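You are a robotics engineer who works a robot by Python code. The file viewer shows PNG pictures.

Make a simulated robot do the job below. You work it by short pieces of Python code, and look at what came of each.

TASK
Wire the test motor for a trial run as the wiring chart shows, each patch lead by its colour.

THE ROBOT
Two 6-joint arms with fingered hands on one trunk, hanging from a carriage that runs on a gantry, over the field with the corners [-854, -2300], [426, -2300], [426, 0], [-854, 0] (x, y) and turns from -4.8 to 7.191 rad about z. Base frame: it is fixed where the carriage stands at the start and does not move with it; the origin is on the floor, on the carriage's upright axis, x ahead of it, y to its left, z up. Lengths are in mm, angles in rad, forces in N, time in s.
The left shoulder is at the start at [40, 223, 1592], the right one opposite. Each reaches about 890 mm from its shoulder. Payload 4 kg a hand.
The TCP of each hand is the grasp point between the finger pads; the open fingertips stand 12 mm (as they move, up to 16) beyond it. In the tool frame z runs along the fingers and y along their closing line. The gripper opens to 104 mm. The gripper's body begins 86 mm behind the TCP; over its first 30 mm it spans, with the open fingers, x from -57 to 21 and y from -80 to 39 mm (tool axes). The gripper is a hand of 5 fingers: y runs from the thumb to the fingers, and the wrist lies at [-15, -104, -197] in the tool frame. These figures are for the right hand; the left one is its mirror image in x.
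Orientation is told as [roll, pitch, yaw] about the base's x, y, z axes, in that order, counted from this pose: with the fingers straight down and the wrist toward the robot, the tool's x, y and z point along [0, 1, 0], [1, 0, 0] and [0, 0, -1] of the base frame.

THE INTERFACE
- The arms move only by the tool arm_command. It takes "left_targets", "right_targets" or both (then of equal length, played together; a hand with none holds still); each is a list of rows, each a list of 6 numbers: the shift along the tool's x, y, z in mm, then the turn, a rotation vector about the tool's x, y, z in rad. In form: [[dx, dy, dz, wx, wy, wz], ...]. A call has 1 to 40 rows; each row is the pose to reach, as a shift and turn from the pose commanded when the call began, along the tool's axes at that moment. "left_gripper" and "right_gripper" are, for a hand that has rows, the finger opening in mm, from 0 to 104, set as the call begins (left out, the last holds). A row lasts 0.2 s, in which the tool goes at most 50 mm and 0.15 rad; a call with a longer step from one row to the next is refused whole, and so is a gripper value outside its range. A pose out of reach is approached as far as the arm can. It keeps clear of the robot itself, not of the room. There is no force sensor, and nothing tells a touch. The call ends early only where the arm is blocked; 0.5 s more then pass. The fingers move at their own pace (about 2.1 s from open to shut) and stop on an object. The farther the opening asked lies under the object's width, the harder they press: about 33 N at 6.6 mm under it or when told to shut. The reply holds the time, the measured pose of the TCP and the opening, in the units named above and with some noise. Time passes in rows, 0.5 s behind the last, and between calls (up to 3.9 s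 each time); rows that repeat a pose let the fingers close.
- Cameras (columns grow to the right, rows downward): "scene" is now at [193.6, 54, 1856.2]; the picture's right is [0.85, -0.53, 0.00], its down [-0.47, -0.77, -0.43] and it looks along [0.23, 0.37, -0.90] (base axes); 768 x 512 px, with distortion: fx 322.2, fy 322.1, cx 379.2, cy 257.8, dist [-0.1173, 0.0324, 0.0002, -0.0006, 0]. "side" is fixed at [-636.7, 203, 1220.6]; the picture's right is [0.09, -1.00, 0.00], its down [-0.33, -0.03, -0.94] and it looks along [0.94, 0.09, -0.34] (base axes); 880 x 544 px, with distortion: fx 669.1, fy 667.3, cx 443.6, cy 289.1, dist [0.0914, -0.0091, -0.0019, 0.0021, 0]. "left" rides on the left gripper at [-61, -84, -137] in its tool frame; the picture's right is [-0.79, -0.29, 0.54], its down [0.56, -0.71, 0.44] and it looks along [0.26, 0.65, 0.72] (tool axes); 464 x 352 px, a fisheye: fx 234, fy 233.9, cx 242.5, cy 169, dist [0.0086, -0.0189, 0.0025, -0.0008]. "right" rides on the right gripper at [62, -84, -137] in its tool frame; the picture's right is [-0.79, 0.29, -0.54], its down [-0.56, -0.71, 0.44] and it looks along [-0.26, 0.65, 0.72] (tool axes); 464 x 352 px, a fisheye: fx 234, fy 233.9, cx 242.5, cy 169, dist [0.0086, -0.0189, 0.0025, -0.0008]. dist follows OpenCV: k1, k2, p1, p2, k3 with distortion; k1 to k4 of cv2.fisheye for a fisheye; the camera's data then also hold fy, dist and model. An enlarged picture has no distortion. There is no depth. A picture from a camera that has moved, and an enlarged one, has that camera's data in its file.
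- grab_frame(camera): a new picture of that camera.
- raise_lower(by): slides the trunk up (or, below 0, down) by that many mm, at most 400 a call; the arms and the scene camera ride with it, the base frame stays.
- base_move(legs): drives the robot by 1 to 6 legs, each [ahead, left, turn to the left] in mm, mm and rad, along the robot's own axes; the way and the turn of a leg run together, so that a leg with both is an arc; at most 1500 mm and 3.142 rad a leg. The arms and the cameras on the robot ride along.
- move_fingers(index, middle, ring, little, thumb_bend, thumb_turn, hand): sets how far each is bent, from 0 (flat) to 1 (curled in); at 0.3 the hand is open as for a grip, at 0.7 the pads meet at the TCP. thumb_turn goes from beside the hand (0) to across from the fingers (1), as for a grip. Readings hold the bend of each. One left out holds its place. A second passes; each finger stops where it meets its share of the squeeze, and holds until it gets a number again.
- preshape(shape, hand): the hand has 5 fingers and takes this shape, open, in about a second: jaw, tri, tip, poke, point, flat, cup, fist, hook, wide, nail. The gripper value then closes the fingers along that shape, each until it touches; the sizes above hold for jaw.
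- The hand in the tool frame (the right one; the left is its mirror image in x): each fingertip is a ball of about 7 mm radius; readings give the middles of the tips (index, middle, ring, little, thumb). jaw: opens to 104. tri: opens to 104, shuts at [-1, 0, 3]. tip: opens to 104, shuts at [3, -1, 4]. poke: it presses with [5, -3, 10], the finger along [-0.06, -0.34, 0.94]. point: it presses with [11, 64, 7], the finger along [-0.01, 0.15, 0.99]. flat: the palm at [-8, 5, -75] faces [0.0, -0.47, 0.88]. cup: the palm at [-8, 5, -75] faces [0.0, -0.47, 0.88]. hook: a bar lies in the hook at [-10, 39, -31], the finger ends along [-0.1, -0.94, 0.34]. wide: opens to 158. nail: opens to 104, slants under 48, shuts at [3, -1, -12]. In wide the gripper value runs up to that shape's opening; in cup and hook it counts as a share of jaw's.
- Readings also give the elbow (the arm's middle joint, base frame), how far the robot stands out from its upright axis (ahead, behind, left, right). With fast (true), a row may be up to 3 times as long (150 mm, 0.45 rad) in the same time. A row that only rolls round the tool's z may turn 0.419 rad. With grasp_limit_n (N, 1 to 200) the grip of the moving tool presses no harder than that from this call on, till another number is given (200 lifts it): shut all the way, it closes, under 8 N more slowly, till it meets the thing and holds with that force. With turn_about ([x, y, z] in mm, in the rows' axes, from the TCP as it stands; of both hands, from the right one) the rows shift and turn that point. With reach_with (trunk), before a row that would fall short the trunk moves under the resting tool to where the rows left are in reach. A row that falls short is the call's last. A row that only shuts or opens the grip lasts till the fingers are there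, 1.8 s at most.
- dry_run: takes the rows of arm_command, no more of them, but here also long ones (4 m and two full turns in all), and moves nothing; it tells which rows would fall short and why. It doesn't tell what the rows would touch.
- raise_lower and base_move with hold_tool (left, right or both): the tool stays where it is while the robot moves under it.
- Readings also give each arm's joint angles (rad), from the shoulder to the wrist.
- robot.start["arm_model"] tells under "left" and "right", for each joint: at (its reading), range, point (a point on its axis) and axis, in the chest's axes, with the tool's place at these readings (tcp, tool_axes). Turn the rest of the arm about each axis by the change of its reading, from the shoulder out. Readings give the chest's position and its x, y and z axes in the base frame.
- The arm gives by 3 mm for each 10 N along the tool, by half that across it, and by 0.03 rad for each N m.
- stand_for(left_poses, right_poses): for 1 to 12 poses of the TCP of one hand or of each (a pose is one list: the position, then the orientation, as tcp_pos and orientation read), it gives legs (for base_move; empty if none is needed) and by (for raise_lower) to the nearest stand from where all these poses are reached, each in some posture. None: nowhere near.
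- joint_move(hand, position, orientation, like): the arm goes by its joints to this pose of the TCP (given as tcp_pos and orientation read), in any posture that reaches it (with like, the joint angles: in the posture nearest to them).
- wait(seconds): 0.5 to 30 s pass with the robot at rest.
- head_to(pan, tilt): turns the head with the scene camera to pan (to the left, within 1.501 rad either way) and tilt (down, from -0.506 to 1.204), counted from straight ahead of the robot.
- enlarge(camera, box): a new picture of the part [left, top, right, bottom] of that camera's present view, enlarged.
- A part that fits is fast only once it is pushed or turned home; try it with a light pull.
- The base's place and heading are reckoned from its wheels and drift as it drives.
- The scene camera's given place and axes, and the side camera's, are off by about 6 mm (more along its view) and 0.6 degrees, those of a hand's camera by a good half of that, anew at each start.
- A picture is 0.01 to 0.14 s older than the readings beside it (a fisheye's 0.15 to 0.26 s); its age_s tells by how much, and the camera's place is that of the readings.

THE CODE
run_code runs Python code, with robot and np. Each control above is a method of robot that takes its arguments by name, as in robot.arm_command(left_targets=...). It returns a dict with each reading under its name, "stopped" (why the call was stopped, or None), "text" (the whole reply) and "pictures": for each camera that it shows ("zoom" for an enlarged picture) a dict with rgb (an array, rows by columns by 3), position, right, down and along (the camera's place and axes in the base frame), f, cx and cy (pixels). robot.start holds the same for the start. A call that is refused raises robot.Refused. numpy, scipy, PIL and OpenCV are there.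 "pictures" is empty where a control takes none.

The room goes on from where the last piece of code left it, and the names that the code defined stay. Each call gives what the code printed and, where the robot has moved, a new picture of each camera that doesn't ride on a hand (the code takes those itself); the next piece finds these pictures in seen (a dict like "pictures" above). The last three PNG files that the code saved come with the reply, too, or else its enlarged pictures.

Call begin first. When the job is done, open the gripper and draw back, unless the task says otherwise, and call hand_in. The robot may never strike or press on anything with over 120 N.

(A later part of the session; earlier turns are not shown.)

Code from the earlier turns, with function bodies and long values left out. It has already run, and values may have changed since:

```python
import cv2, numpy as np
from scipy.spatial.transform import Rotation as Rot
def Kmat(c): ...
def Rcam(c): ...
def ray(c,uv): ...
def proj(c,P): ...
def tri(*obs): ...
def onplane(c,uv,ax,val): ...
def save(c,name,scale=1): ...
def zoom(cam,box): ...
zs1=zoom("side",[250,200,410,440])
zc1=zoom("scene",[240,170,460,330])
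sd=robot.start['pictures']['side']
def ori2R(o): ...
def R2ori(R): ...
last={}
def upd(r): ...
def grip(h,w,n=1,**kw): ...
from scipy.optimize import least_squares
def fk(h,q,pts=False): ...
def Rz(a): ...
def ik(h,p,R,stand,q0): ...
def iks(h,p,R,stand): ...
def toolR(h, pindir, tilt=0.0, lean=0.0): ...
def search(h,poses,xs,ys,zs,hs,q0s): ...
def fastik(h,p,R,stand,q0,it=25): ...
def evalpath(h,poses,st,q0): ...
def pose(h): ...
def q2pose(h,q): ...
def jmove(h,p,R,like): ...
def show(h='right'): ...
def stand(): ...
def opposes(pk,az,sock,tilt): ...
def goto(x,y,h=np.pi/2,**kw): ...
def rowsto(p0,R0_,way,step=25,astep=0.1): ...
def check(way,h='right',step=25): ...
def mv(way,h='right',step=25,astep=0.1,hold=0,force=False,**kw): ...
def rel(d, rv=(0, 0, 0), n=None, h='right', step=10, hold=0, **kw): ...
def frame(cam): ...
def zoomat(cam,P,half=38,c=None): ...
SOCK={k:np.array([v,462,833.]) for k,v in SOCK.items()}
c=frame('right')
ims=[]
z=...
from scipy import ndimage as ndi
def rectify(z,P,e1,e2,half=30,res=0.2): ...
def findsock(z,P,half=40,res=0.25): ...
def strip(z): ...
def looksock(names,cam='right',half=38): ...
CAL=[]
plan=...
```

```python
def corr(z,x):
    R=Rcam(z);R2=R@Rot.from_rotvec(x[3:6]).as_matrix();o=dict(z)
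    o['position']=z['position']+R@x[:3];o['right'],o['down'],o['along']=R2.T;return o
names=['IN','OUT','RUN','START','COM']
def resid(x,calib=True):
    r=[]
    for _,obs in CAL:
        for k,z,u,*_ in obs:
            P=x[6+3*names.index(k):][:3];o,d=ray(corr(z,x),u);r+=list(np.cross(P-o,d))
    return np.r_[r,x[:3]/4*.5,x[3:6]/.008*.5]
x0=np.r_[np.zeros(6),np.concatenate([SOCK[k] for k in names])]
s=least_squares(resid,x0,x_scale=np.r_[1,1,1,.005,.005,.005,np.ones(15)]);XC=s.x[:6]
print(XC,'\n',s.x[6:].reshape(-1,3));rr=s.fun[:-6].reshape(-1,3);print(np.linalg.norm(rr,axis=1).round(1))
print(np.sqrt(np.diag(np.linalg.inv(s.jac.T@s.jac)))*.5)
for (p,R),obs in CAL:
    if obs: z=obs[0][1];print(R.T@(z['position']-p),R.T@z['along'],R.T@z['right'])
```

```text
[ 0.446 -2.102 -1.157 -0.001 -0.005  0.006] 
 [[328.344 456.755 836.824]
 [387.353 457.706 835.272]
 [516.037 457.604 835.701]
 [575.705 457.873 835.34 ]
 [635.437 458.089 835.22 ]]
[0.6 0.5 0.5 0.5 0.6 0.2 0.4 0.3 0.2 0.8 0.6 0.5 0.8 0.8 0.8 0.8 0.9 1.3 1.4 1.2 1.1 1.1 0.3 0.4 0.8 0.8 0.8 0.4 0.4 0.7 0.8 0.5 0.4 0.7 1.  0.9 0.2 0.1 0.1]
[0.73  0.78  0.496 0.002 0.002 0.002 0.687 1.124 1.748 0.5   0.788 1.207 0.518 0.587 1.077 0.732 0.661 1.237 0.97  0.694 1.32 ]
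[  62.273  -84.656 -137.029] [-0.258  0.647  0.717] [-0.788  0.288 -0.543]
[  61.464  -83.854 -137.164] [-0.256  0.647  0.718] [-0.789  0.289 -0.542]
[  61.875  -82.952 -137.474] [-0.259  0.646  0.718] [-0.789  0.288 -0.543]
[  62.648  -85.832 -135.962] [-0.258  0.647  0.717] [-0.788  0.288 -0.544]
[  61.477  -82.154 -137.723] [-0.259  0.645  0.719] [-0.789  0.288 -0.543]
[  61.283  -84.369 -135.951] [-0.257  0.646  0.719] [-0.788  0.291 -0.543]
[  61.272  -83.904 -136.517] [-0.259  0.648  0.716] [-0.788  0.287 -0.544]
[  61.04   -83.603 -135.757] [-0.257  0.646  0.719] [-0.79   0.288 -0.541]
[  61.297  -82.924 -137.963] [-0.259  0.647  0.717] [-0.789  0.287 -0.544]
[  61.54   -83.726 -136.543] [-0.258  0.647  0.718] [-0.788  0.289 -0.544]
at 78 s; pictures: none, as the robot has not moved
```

```python
for k,v in zip(names,s.x[6:].reshape(-1,3)): SOCK[k]=v.copy()
for k,dx in (('NEU',-120),('AUX',-180),('LIVE',-240)): SOCK[k]=SOCK['IN']+[dx,0,0]
HUE={'yellow':(17,32),'green':(55,85),'blue':(103,120),'red':(-8,8)}
def cmask(im,col,smin=110,vmin=60):
    h=cv2.cvtColor(im,cv2.COLOR_RGB2HSV).astype(int);H=h[...,0].copy();a,b=HUE[col]
    if a<0: H[H>90]-=180
    return (H>=a)&(H<=b)&(h[...,1]>smin)&(h[...,2]>vmin)
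def hz(P,half=45,c=None):
    z=zoomat('right',P,half,c)
    return None if z is None else corr(z,XC)
def plugon(z,col,P,half=45,res=0.25,dbg=None):
    im,X=rectify(z,P,[1,0,0],[0,-1,0],half,res);m=cmask(im,col)
    m=ndi.binary_fill_holes(ndi.binary_closing(m,iterations=2))
    k=cv2.getStructuringElement(cv2.MORPH_ELLIPSE,(int(10/res)|1,)*2)
    b=cv2.morphologyEx(m.astype(np.uint8),cv2.MORPH_OPEN,k)>0
    L,n=ndi.label(b)
    if n==0: return None
    i=min(range(1,n+1),key=lambda i:np.linalg.norm(X[L==i].mean(0)-P));b=L==i
    pts=X[b][:,:2];c=pts.mean(0)
    # direction that makes the outline narrowest
    A=np.linspace(0,np.pi,721)[:-1];ct=X[b&~ndi.binary_erosion(b)][:,:2]
    w=np.array([np.ptp(ct@[-np.sin(a),np.cos(a)]) for a in A]);a=A[w.argmin()];d=np.array([np.cos(a),np.sin(a)])
    rest=X[m&~ndi.binary_dilation(b,iterations=6)&ndi.binary_dilation(b,iterations=50)][:,:2]
    if len(rest) and (rest.mean(0)-c)@d>0: d=-d
    if dbg is not None:
        o=im.copy();o[b&~ndi.binary_erosion(b)]=(255,0,255);dbg.append(o)
    return np.r_[c,P[2]],np.arctan2(d[1],d[0]),w.min(),np.ptp(ct@d)
P=np.array([496,367,797.]);dbg=[];V=[]
for p,az,t in [([440,340,880],1.57,.2),([520,330,870],1.2,.2),([500,300,860],1.9,.3)]:
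    mv([(p,toolR('right',az,t))],hold=2);upd(robot.wait(seconds=.5))
    z=hz(P);o=plugon(z,'yellow',P,dbg=dbg);print(o);V.append((z,proj(z,o[0])))
print(tri(*V));save(np.hstack(dbg),'a.png',1.5);save(np.hstack([v[0]['rgb'] for v in V]),'b.png')
```

```text
(array([497.142, 369.438, 797.   ]), np.float64(0.15707963267948966), np.float64(14.223317837922025), np.float64(36.20935635025751))
(array([498.2  , 368.113, 797.   ]), np.float64(0.15271630954950383), np.float64(14.104378321797753), np.float64(31.627788584851714))
(array([498.487, 365.865, 797.   ]), np.float64(0.15271630954950383), np.float64(14.558986481300735), np.float64(34.612218914353775))
(array([499.935, 368.216, 791.888]), [1.2, 0.9, 0.7])
at 84 s; pictures: scene, side, a.png, b.png
```

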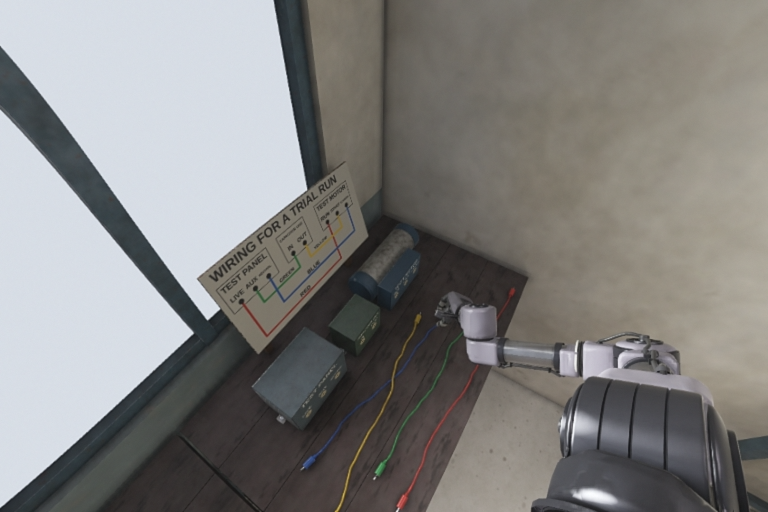

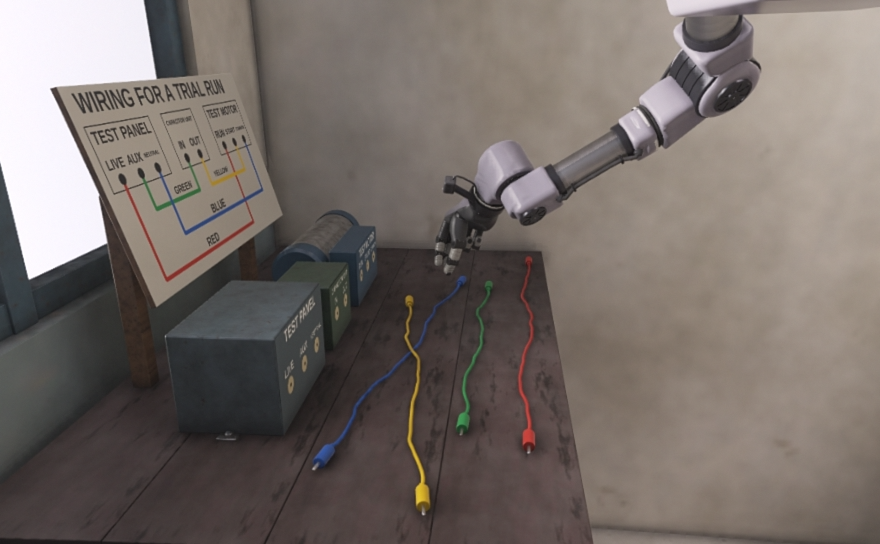

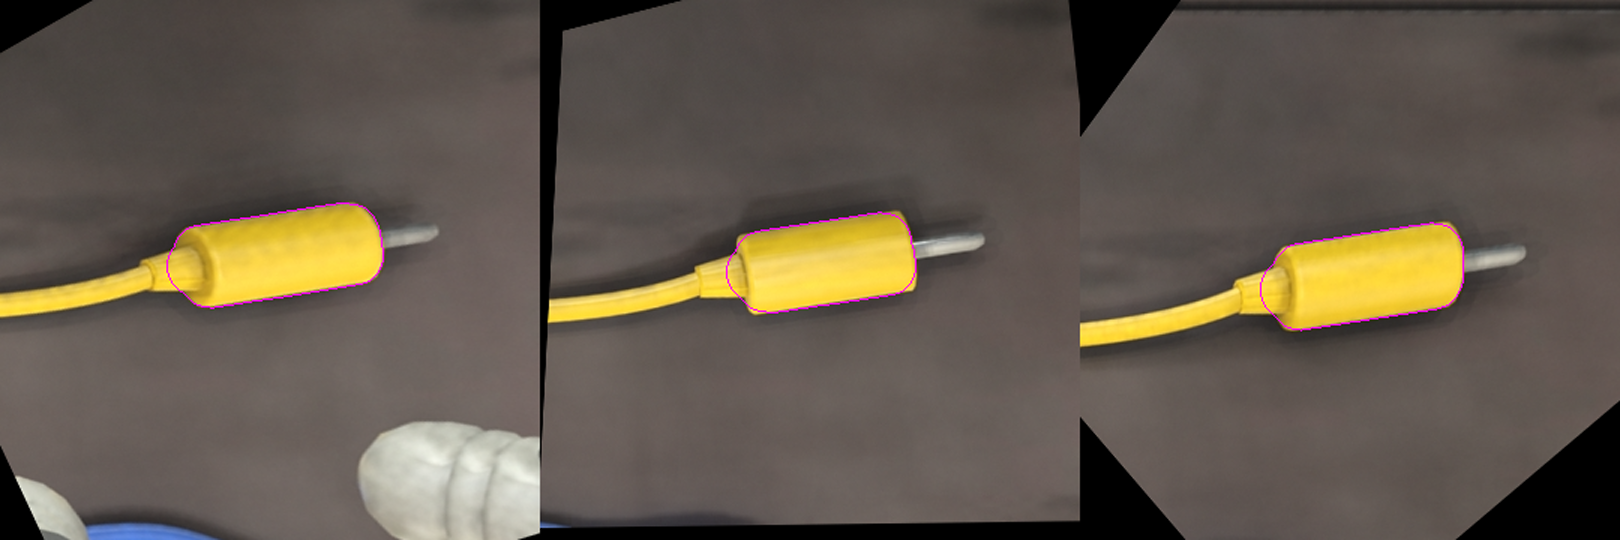

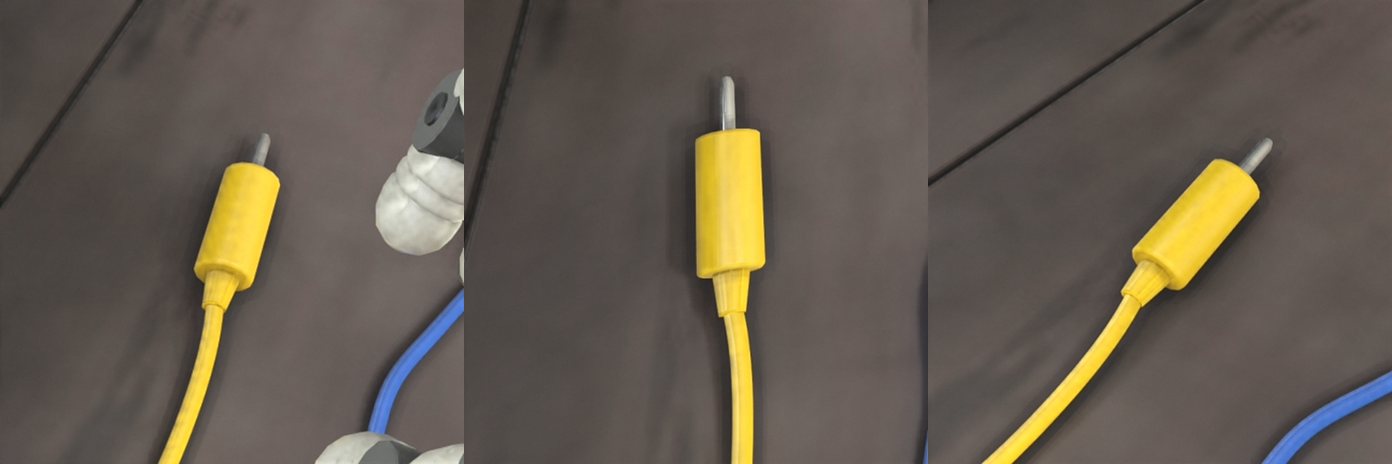

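```python
SIDE0=strip(sd)
S0={'LIVE':82,'AUX':142,'NEU':202,'IN':321.5,'OUT':381.5,'RUN':510,'START':570,'COM':630}
def ringpx(z,u0,rad=40):
    f=z['rgb'].astype(float);m=((f[...,0]-f[...,2])>0.2*f[...,0])&(f[...,0]>95)&(f[...,0]>=f[...,1]*1.03)
    m=ndi.binary_fill_holes(ndi.binary_opening(m,iterations=1));L,n=ndi.label(m)
    cs=[(np.array(ndi.center_of_mass(L==i))[::-1],(L==i).sum()) for i in range(1,n+1)]
    cs=[c for c in cs if c[1]>300];return min(cs,key=lambda c:np.linalg.norm(c[0]-u0))
SIDEOBS={};ims=[]
c=frame('side')
px0={'LIVE':(351,416),'AUX':(382,369),'NEU':(409,326),'IN':(454,256),'OUT':(474,226),'RUN':(509,170),'START':(524,148),'COM':(537,127)}
for k in S0:
    o,d=ray(zs1,px0[k]);P=o+d*1000;z=zoomat('side',P,73,c);u,a=ringpx(z,proj(z,P));SIDEOBS[k]=(strip(z),u);print(k,u-proj(z,P),a)
    x,y=int(u[0]),int(u[1]);im=z['rgb'][y-60:y+60,x-40:x+40].copy();im=cv2.resize(im,None,fx=2,fy=2);cv2.drawMarker(im,(int((u[0]-x+40)*2+.5),int((u[1]-y+60)*2+.5)),(255,0,0),markerSize=6);ims.append(im)
def fitside(keys):
    def f(x):
        r=[]
        for k in keys:
            z,u=SIDEOBS[k];o,d=ray(corr(z,x),u);r+=list(np.cross(SOCK[k]-o,d))
        return np.r_[r,x[:3]/np.array([8,8,12])*.5,x[3:]/.012*.5]
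    s=least_squares(f,np.zeros(6),x_scale=[1,1,1,.002,.002,.002]);return s.x,s.fun[:-6].reshape(-1,3)
XS,rr=fitside(['IN','OUT','RUN','START','COM']);print(XS,rr)
zy=corr(zoomat('side',[500,368,793],73),XS);save(np.hstack(ims),'a.png');save(zy,'b.png')
m=cmask(zy['rgb'],'yellow');b=ndi.binary_opening(m,cv2.getStructuringElement(cv2.MORPH_ELLIPSE,(37,37)));u=np.array(ndi.center_of_mass(b))[::-1];print(u,tri(*V,(zy,u)))
```

```text
LIVE [0.646 1.724] 2869
AUX [-0.48  -0.392] 2301
NEU [-0.139  1.854] 1974
IN [ 0.979 -0.892] 1437
OUT [-0.939 -1.202] 1263
RUN [ 1.329 -0.626] 787
START [-0.702 -1.218] 664
COM [-0.567  0.536] 596
[ 1.656 -8.531 11.419 -0.003 -0.     0.003] [[-0.044  0.726  0.367]
 [ 0.019 -0.681 -0.397]
 [-0.001  0.038  0.021]
 [ 0.019 -0.092 -0.002]
 [-0.001  0.041  0.023]]
[434.962 285.208] (array([499.478, 368.131, 793.237]), [1.3, 0.6, 1.0, 0.3])
at 84 s; pictures: a.png, b.png
```

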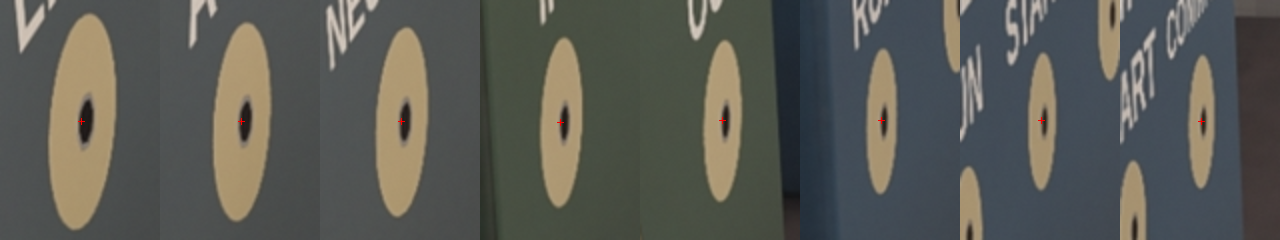

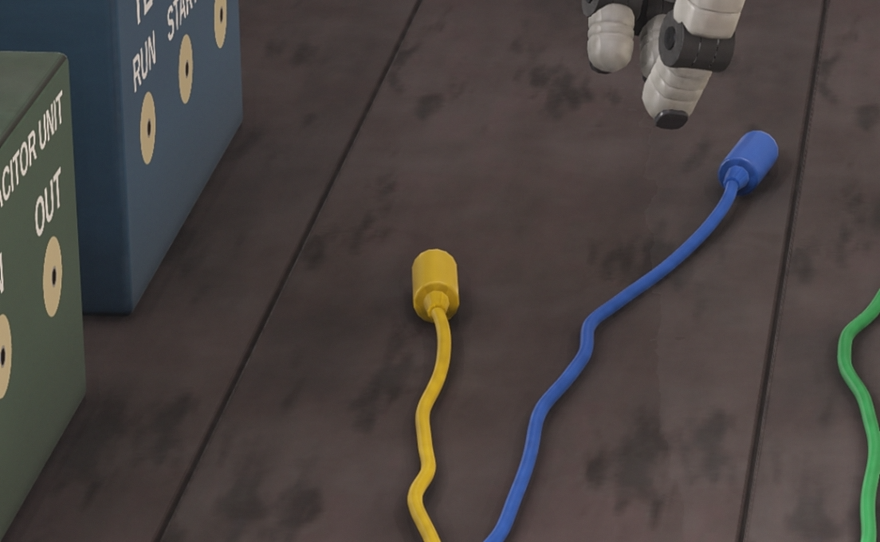

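```python
grip('right',14)
mv([([450,300,960],toolR('right',np.pi/2+0.095,0.0))],hold=2);upd(robot.wait(seconds=.5));show()
p,R=pose('right');z=corr(zoomat('side',p+[0,0,45],73),XS);im=z['rgb'].copy()
for x in (15,20,25):
    u=proj(z,[p+R@[x,0,12],p+R@[x,0,-110]]).astype(int);cv2.line(im,tuple(u[0]),tuple(u[1]),(255,0,0),1)
for t in last['right_fingertips']:
    u=proj(z,p+R@t).astype(int);cv2.circle(im,tuple(u),2,(0,255,0),-1)
for zz in range(0,-101,-20):
    u=proj(z,p+R@[30,0,zz]).astype(int);cv2.putText(im,str(zz),tuple(u-[40,0]),0,.4,(0,0,255))
save(im[:,250:650],'a.png',2);print(last['right_fingertips'])
zz=hz(p,55);im=zz['rgb'].copy()
for t in last['right_fingertips']:
    u=proj(zz,p+R@t).astype(int);cv2.circle(im,tuple(u),2,(0,255,0),-1)
save(im,'b.png',1.5)
```

```text
right [450.4, 299.3, 959.1] [0.0, 0.0, 0.099] w 14.1 q [-0.429, 0.785, 0.0, 2.08, 0.073, -1.679, 1.799] st [ -78.3     -3.7   1392.       1.565] t 88.4
[[7.3, 14.4, 4.3], [-9.9, 13.6, 4.4], [-25.3, -6.4, -54.9], [-42.5, -10.7, -60.3], [-0.2, -14.2, 3.6]]
at 88 s; pictures: scene, side, a.png, b.png
```

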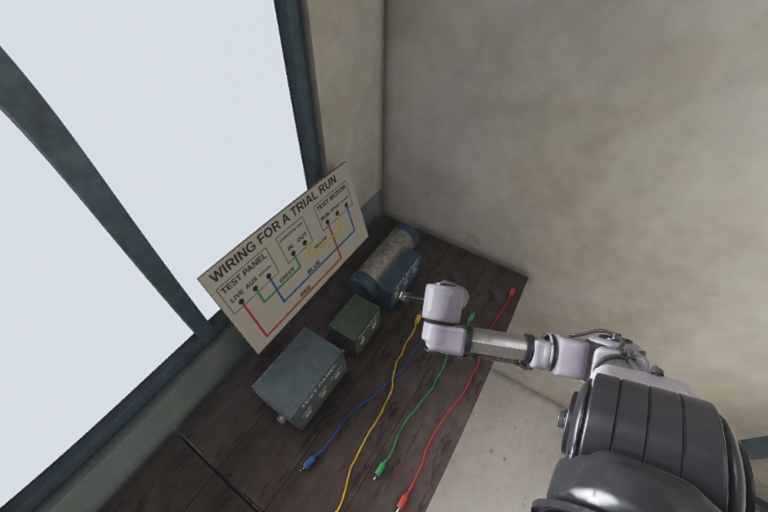

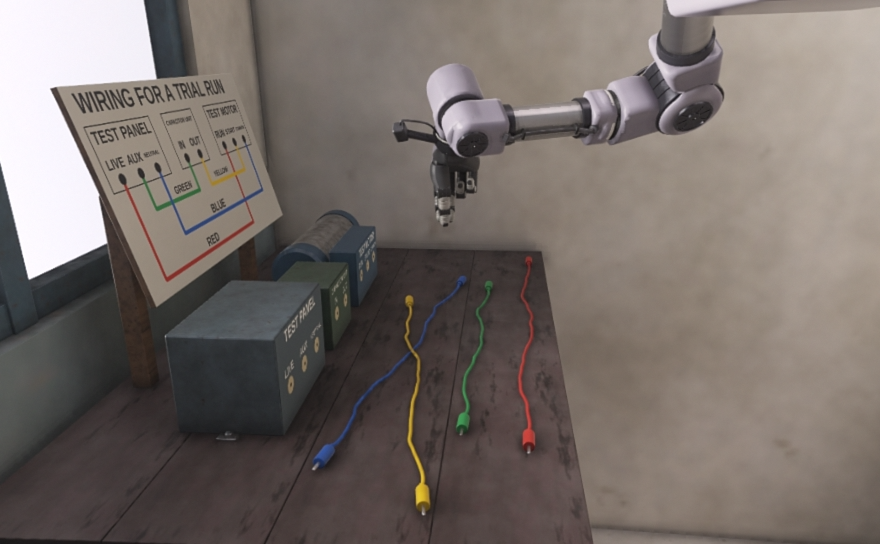

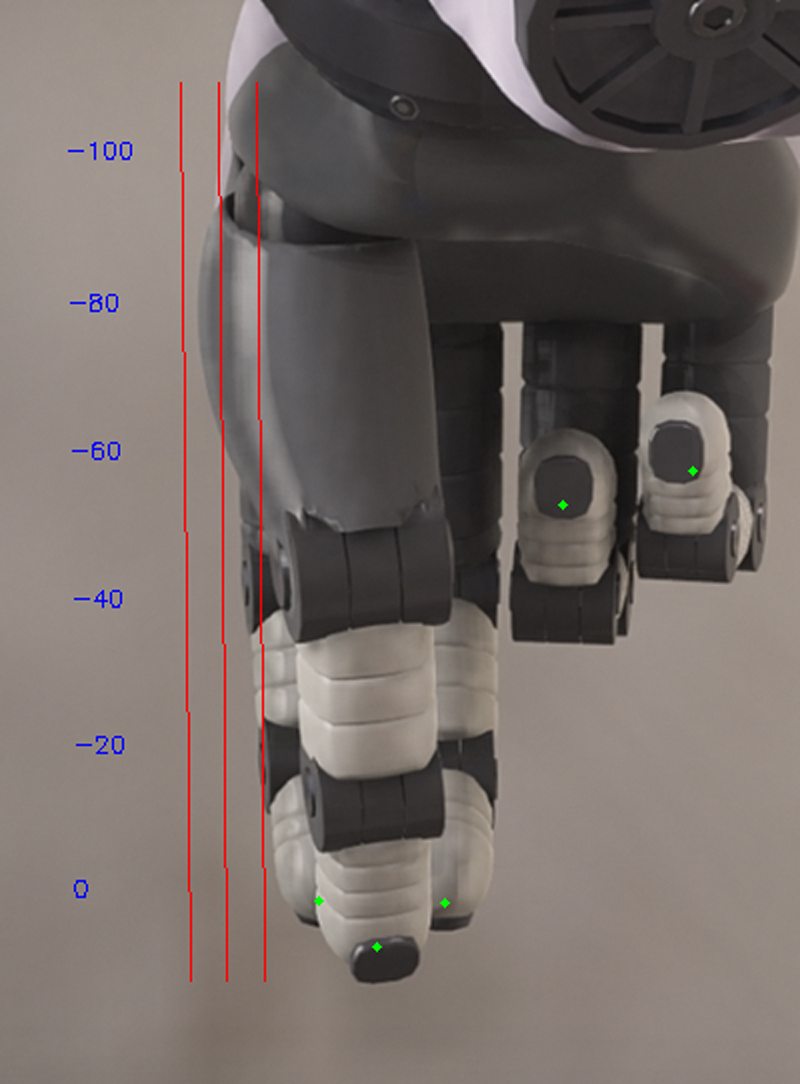

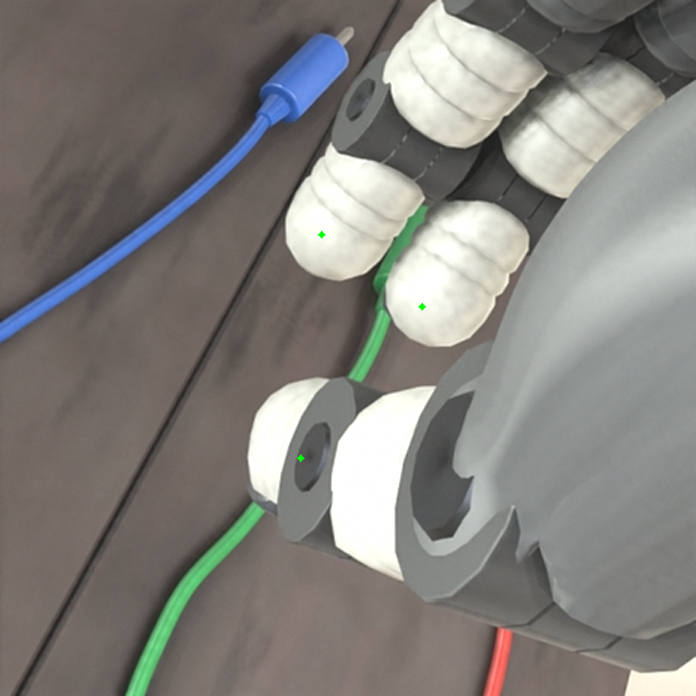

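```python
TILT=0.10;ZAX=793.2
grip('right',34)
way=[([495,350,870],toolR('right',1.0,TILT)),([497.5,367.8,825],toolR('right',0.154,TILT))]
print(check(way),check(way+[([497.5,367.8,798],toolR('right',0.154,TILT))]))
print(robot.dry_run(right_targets=rowsto(*pose('right'),way))['text'])
```

```text
(np.float64(0.20437685464296518), array([ 0.333,  0.412,  0.   ,  0.965, -0.07 , -1.803,  2.496])) (-9, array([ 0.691,  0.378,  0.   ,  0.239, -0.073, -1.512,  2.707]))
every row is in reach
right fingertips at the last pose, as now bent (base frame): [[509.0, 347.0, 824.0], [492.0, 344.0, 822.0], [465.0, 371.0, 879.0], [449.0, 372.0, 883.0], [494.0, 394.0, 824.0]]
at 89 s; pictures: scene, side
```

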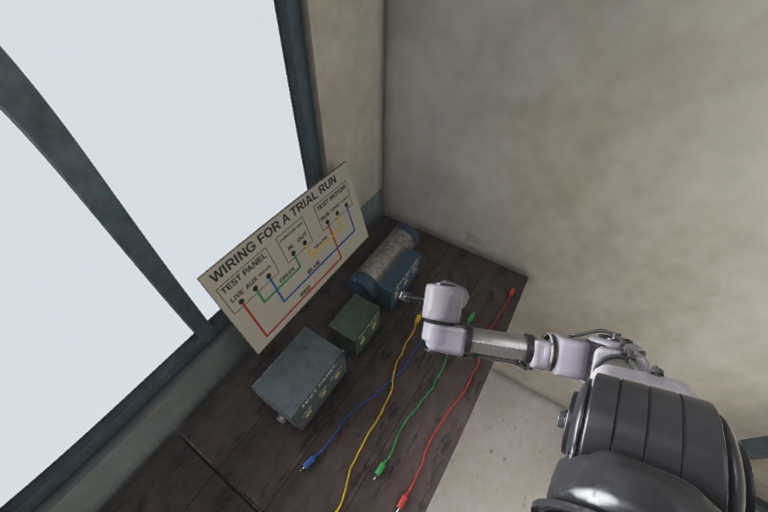

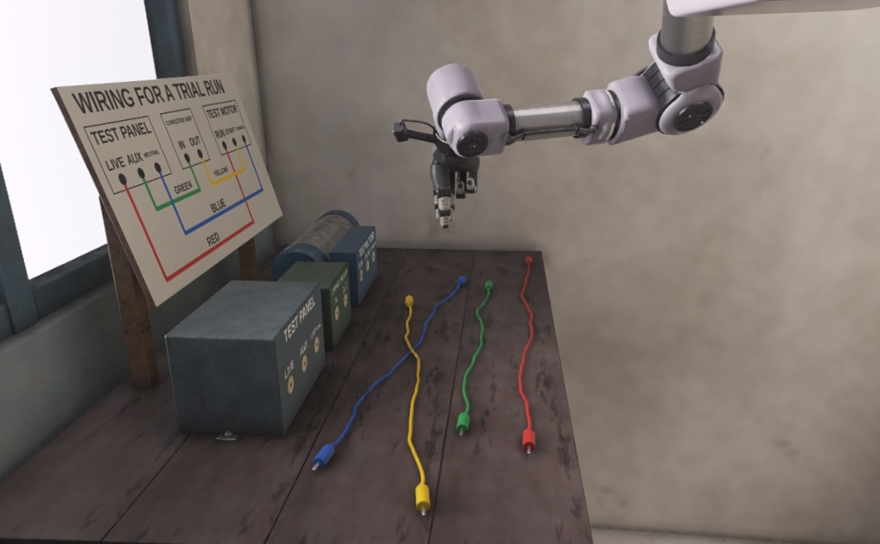

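```python
print('box tops',tri((zs1,(498,119)),(zc1,(497,243))),tri((zs1,(437,199)),(zc1,(349,337))))
upd(robot.raise_lower(by=-35));show()
print(check(way),check(way+[([497.5,367.8,798],toolR('right',0.154,TILT))]))
mv(way,hold=2);upd(robot.wait(seconds=.5));show()
dbg=[];P=np.array([500,368.2,ZAX]);z=hz(P,55);o=plugon(z,'yellow',P,dbg=dbg);print(o)
save(dbg[0],'a.png',1.5);save(z,'b.png',1.5)
```

```text
box tops (array([477.793, 467.51 , 887.567]), [8.6, 8.6]) (array([287.81 , 461.796, 886.415]), [2.7, 2.7])
right [450.3, 299.2, 924.5] [0.0, -0.001, 0.099] w 34.0 q [-0.426, 0.778, 0.0, 2.077, 0.068, -1.679, 1.794] st [ -78.6     -3.5   1358.7      1.565] t 90.4
(np.float64(0.08786736671183437), array([ 0.349,  0.44 ,  0.   ,  1.028, -0.014, -1.919,  2.557])) (np.float64(0.08786736671183437), array([ 0.349,  0.44 ,  0.   ,  1.028, -0.014, -1.919,  2.557]))
right [497.1, 367.1, 824.9] [0.1, -0.003, -1.419] w 34.0 q [0.463, 0.435, 0.0, 0.829, 0.033, -1.899, 2.7] st [ -78.6     -3.5   1358.6      1.565] t 94.6
(array([503.145, 371.15 , 793.2  ]), np.float64(0.15271630954950383), np.float64(15.33916946023237), np.float64(24.57626017360292))
at 95 s; pictures: scene, side, a.png, b.png
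```

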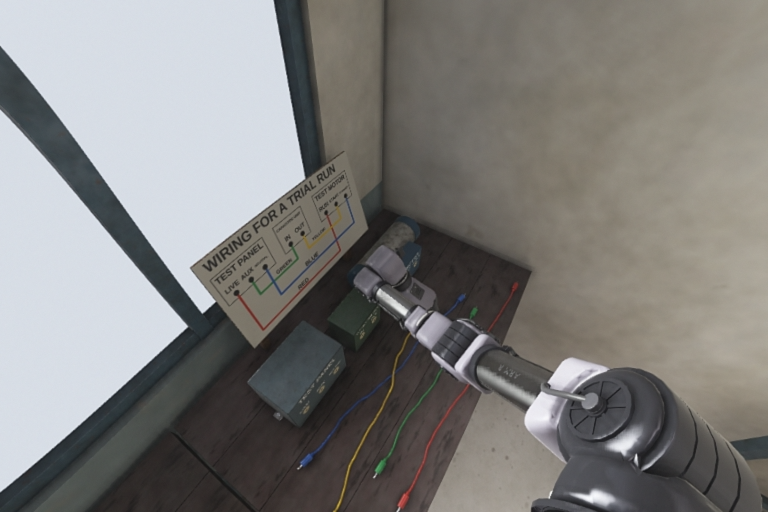

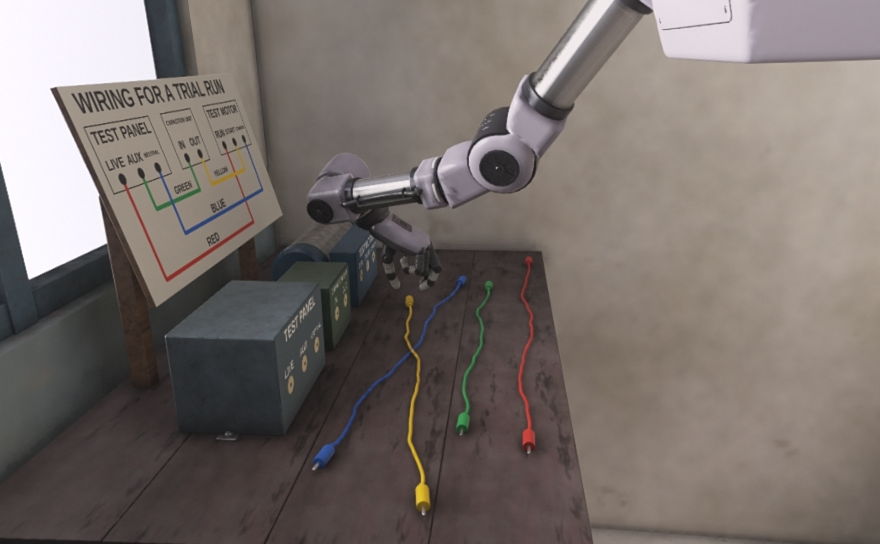

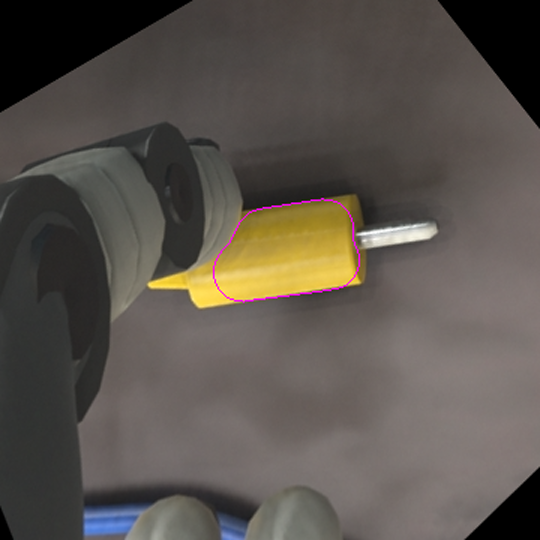

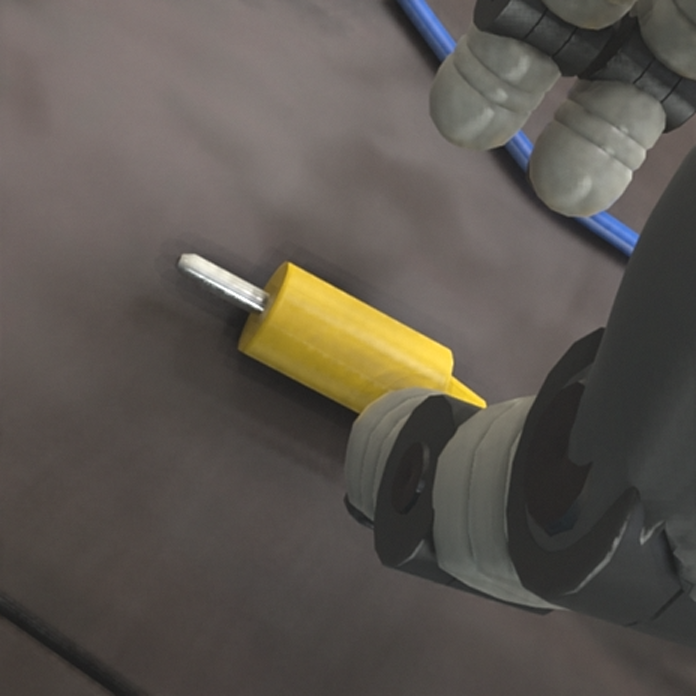

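```python
print(tri((V[0][0],(264.5,135)),(V[1][0],(262.5,76.5)),(V[2][0],(342,140)),(z,(179/1.5,262/1.5))))
print(tri((V[0][0],(264.5,135)),(V[1][0],(262.5,76.5)),(V[2][0],(342,140))))
def drawplug(im,z,F,d,col=(255,0,255),sc=1):
    d=np.array(d,float);d/=np.linalg.norm(d);e1=np.cross(d,[0.1,0.2,1]);e1/=np.linalg.norm(e1);e2=np.cross(d,e1);t=np.linspace(0,2*np.pi,40)[:,None]
    for s,r in ((0,7),(-28,7),(PIN-1,1.7)):
        u=(proj(z,F+s*d+r*(np.cos(t)*e1+np.sin(t)*e2))+.5)*sc-.5;cv2.polylines(im,[np.round(u*16).astype(np.int32)],False,col,1,cv2.LINE_AA,4)
    u=(proj(z,[F-28*d,F+PIN*d])+.5)*sc-.5;cv2.polylines(im,[np.round(u*16).astype(np.int32)],False,col,1,cv2.LINE_AA,4)
PIN=13
def sidez(P): return corr(zoomat('side',P,73),XS)
def sideview(P,name='s.png',w=150,sc=3,plug=None):
    zs=sidez(P);im=cv2.resize(zs['rgb'],None,fx=sc,fy=sc,interpolation=cv2.INTER_CUBIC);p,R=pose('right')
    for t in np.array(last['right_fingertips'])[[0,1,4]]:
        u=(proj(zs,p+R@t)*sc).astype(int);cv2.circle(im,tuple(u),3,(0,255,0),-1)
    if plug is not None: drawplug(im,zs,*plug,sc=sc)
    u=(proj(zs,P)*sc).astype(int);save(im[max(0,u[1]-w*sc):u[1]+w*sc*2//3,max(0,u[0]-w*sc):u[0]+w*sc],name);return zs
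d=np.array([np.cos(.154),np.sin(.154),0]);zs=sideview(P,plug=(P+14*d,d))
```

```text
(array([527.996, 372.889, 789.578]), [1.0, 1.5, 0.9, 1.2])
(array([527.497, 372.446, 791.068]), [1.3, 1.0, 0.7])
at 95 s; pictures: s.png
```

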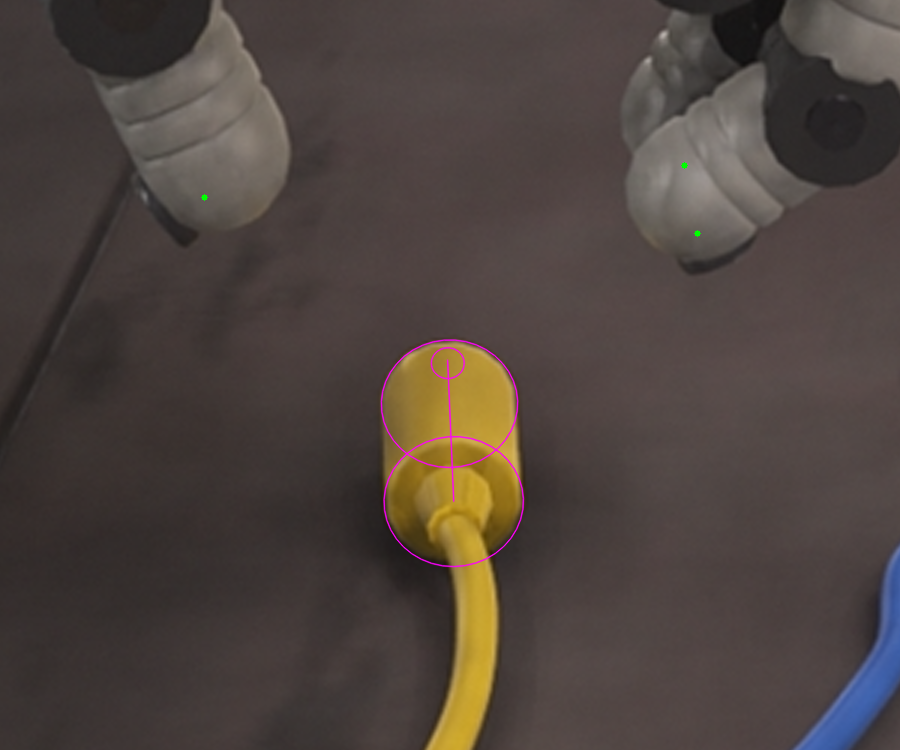

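```python
def settle(n=3,h='right'):
    ps=[];Rs=[]
    for i in range(n):
        upd(robot.wait(seconds=.5));p,R=pose(h);ps.append(p);Rs.append(R)
    return np.mean(ps,0),Rot.from_matrix(Rs).mean().as_matrix()
p,R=settle();rel(np.array([498.3,368.3,803])-p,step=6);p,R=settle();print(p,R2ori(R))
zs=sideview(P,plug=(P+14*d,d));z=hz(p,55);save(z,'b.png',1.5)
```

```text
[499.333 367.2   803.533] [ 0.1   -0.005 -1.419]
at 99 s; pictures: scene, side, s.png, b.png
```

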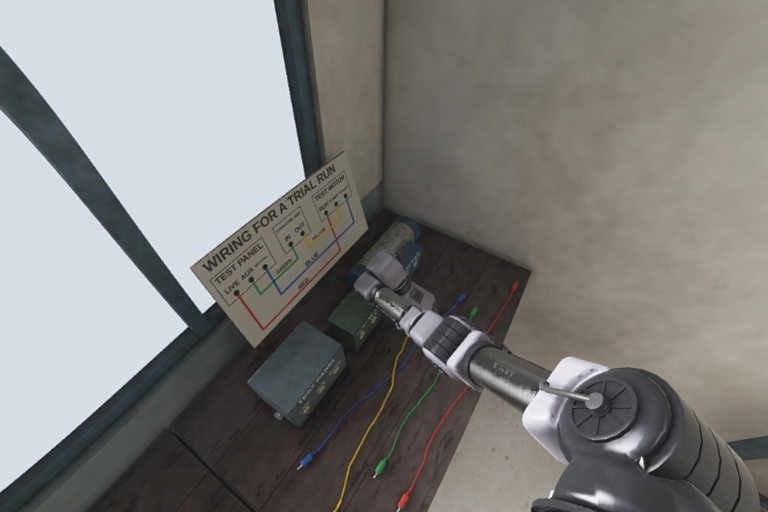

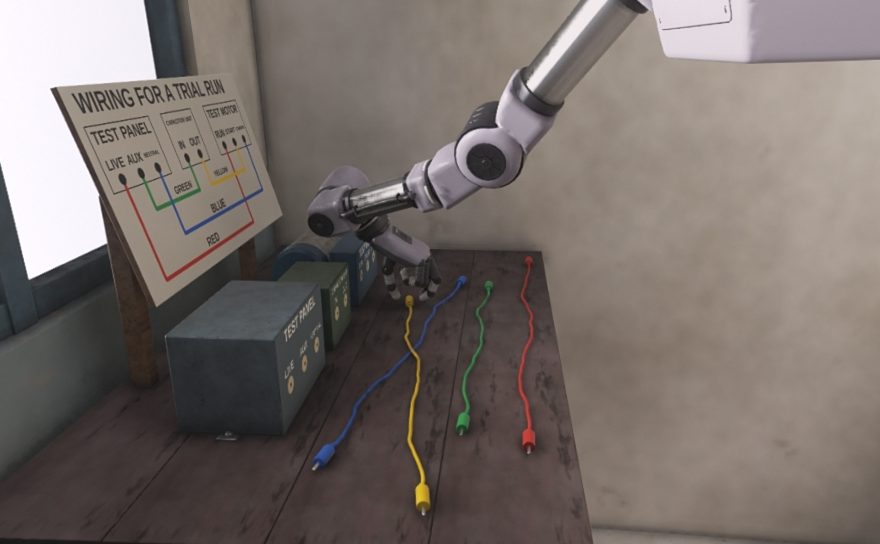

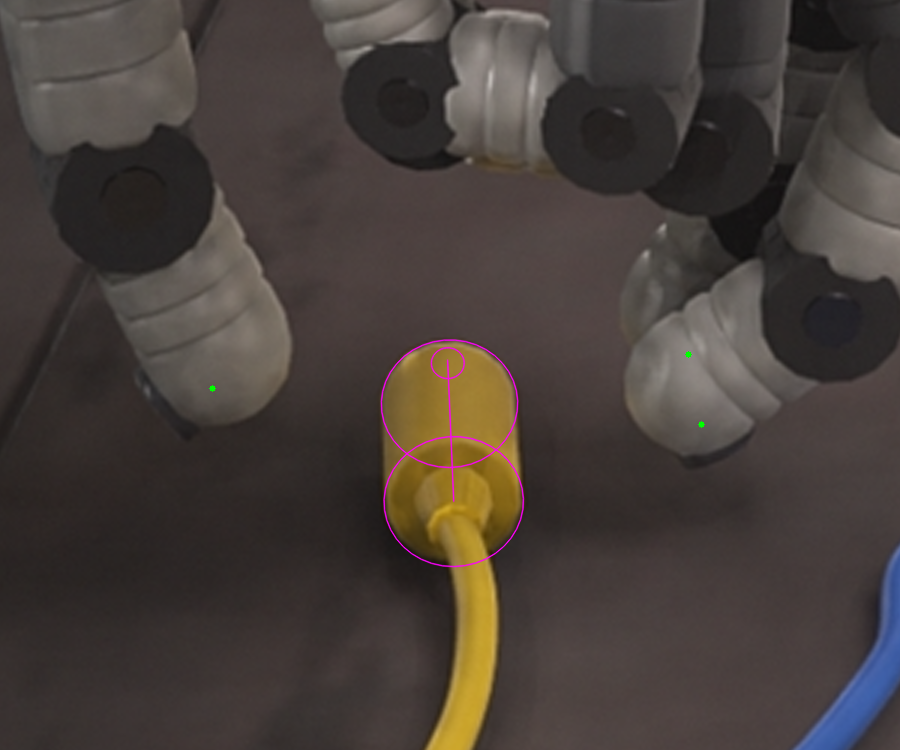

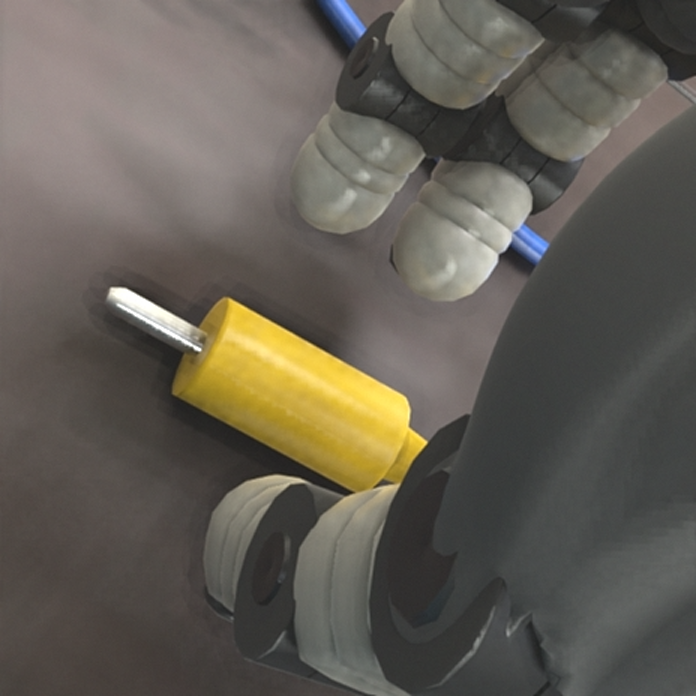

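```python
grip('right',26)
rel([-0.5,0.8,-4]);p,R=settle();print(p,R2ori(R),last['right_fingertips'])
for i in range(3):
    rel([0,0,-2]);p,R=settle();print(p,R2ori(R),np.array(last['right_fingertips'])[[0,1,4]].ravel())
zs=sideview(P,plug=(P+14*d,d));z=hz(p,55);save(z,'b.png',1.5)
```

```text
[497.8   370.133 798.133] [ 0.097 -0.006 -1.417] [[6.1, 19.6, 4.4], [-9.7, 20.1, 3.8], [-25.1, -6.2, -55.0], [-41.9, -9.5, -61.3], [0.1, -21.2, 3.7]]
[498.5 368.7 795.3] [ 0.1   -0.002 -1.418] [  6.1  19.6   4.4  -9.7  20.1   3.8   0.1 -21.2   3.7]
[499.033 369.933 794.5  ] [ 0.1   -0.003 -1.416] [  6.1  19.6   4.4  -9.7  20.1   3.8   0.1 -21.2   3.7]
[498.467 370.3   793.133] [ 0.097 -0.006 -1.419] [  6.1  19.6   4.4 -10.2  19.6   3.8   0.1 -21.2   3.7]
at 108 s; pictures: scene, side, s.png, b.png
```

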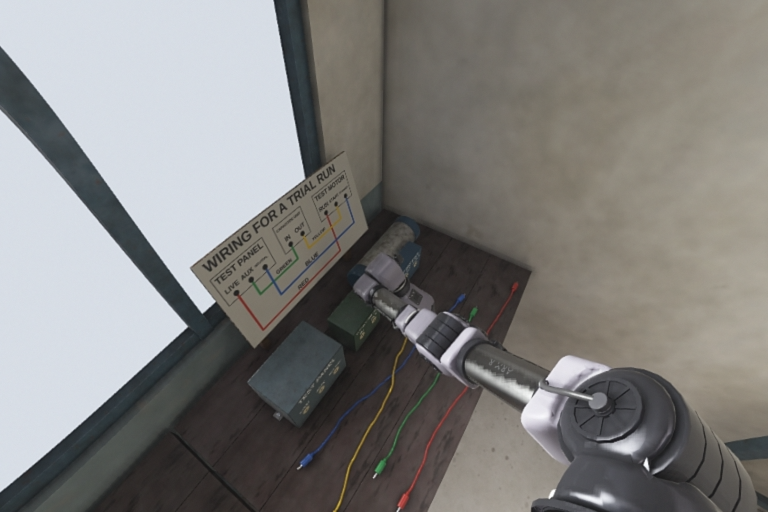

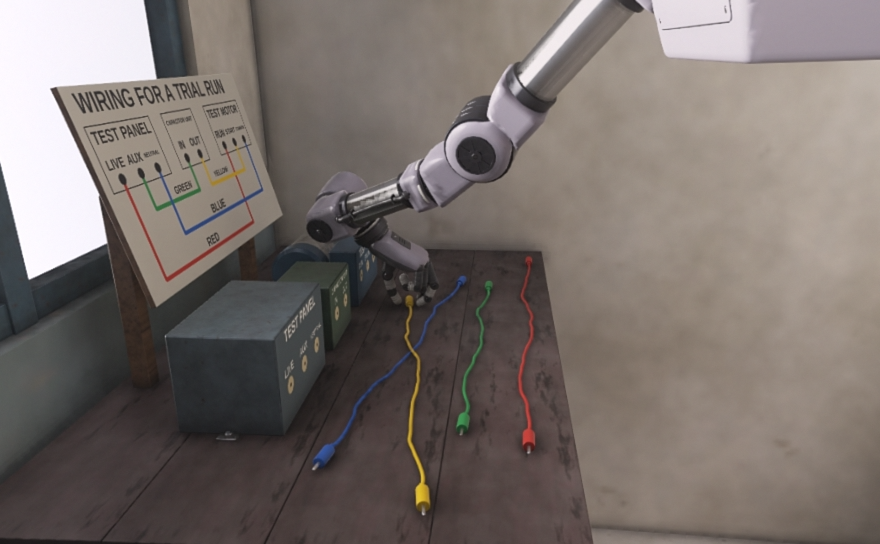

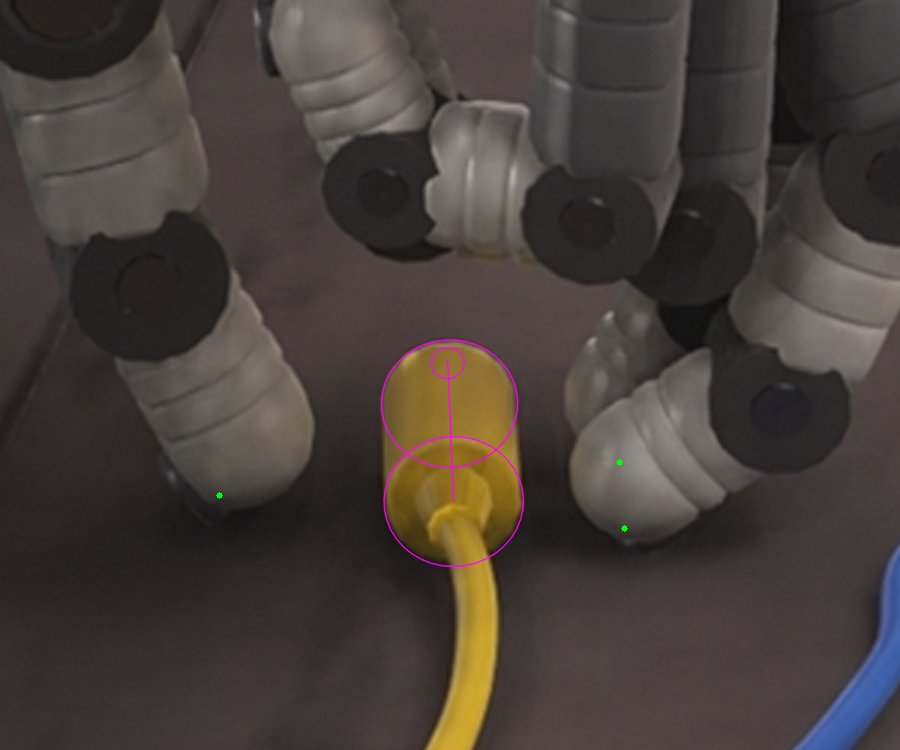

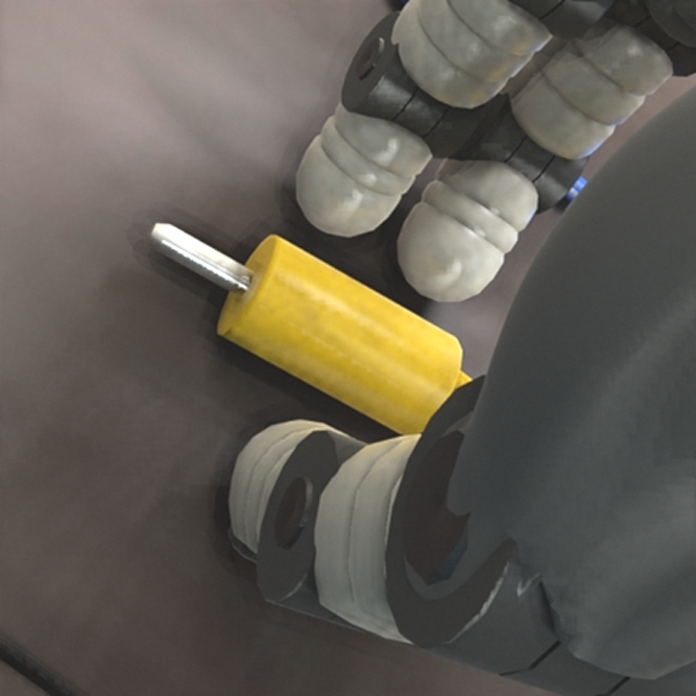

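```python
_ps=[];_Rs=[]
for (p_,R_),obs in CAL:
    if obs: z_=obs[0][1];_ps.append(R_.T@(z_['position']-p_));_Rs.append(R_.T@Rcam(z_))
CT_p=np.mean(_ps,0);CT_R=Rot.from_matrix(_Rs).mean().as_matrix();print(CT_p,CT_R.T)
def intool(z):
    o=dict(z);o['position']=CT_p.copy();o['right'],o['down'],o['along']=CT_R.T;return corr(o,XC)
zt=intool(z)
for u in [(153,232),(251,279),(348,185),(452,250)]: print(onplane(zt,np.array(u)/1.5,2,3.5))
print(R.T@(np.array([528,372.9,789.6])-p))
```

```text
[  61.617  -83.797 -136.808] [[-0.788  0.288 -0.543]
 [-0.558 -0.706  0.435]
 [-0.258  0.647  0.718]]
[27.38   0.437  3.5  ]
[13.63   2.118  3.5  ]
[ 5.987 22.236  3.5  ]
[-11.797  22.8     3.5  ]
[29.104  1.883  6.394]
at 108 s; pictures: none, as the robot has not moved
```

```python
rel([0,0,3]);rel(-2.5*d+[0,-1,0]);rel([0,0,-1.5]);p,R=settle();print(p)
grip('right',0,n=3,grasp_limit_n=8);print(last['right_grip_width'],last['right_fingertips'])
z=hz(p,55);save(z,'b.png',1.5)
grip('right',0,n=3,grasp_limit_n=20);print(last['right_grip_width'],last['right_fingertips'])
rel([0,0,15],step=4);p,R=settle();print(p,last['right_grip_width'])
z=hz(p,55);save(z,'c.png',1.5);zs=sideview(p)
```

```text
[496.1 368.5 794.3]
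7.6 [[6.2, 10.4, 4.3], [-10.2, 10.2, 3.5], [-25.3, -7.5, -59.8], [-41.4, -9.5, -66.2], [-1.0, -14.3, 3.1]]
5.9 [[6.2, 10.4, 4.3], [-10.7, 10.0, 4.0], [-27.0, -3.5, -64.7], [-42.8, -8.4, -70.4], [-0.3, -12.7, 3.0]]
[496.9 369.2 807.3] 5.8
at 116 s; pictures: scene, side, b.png, c.png, s.png
```

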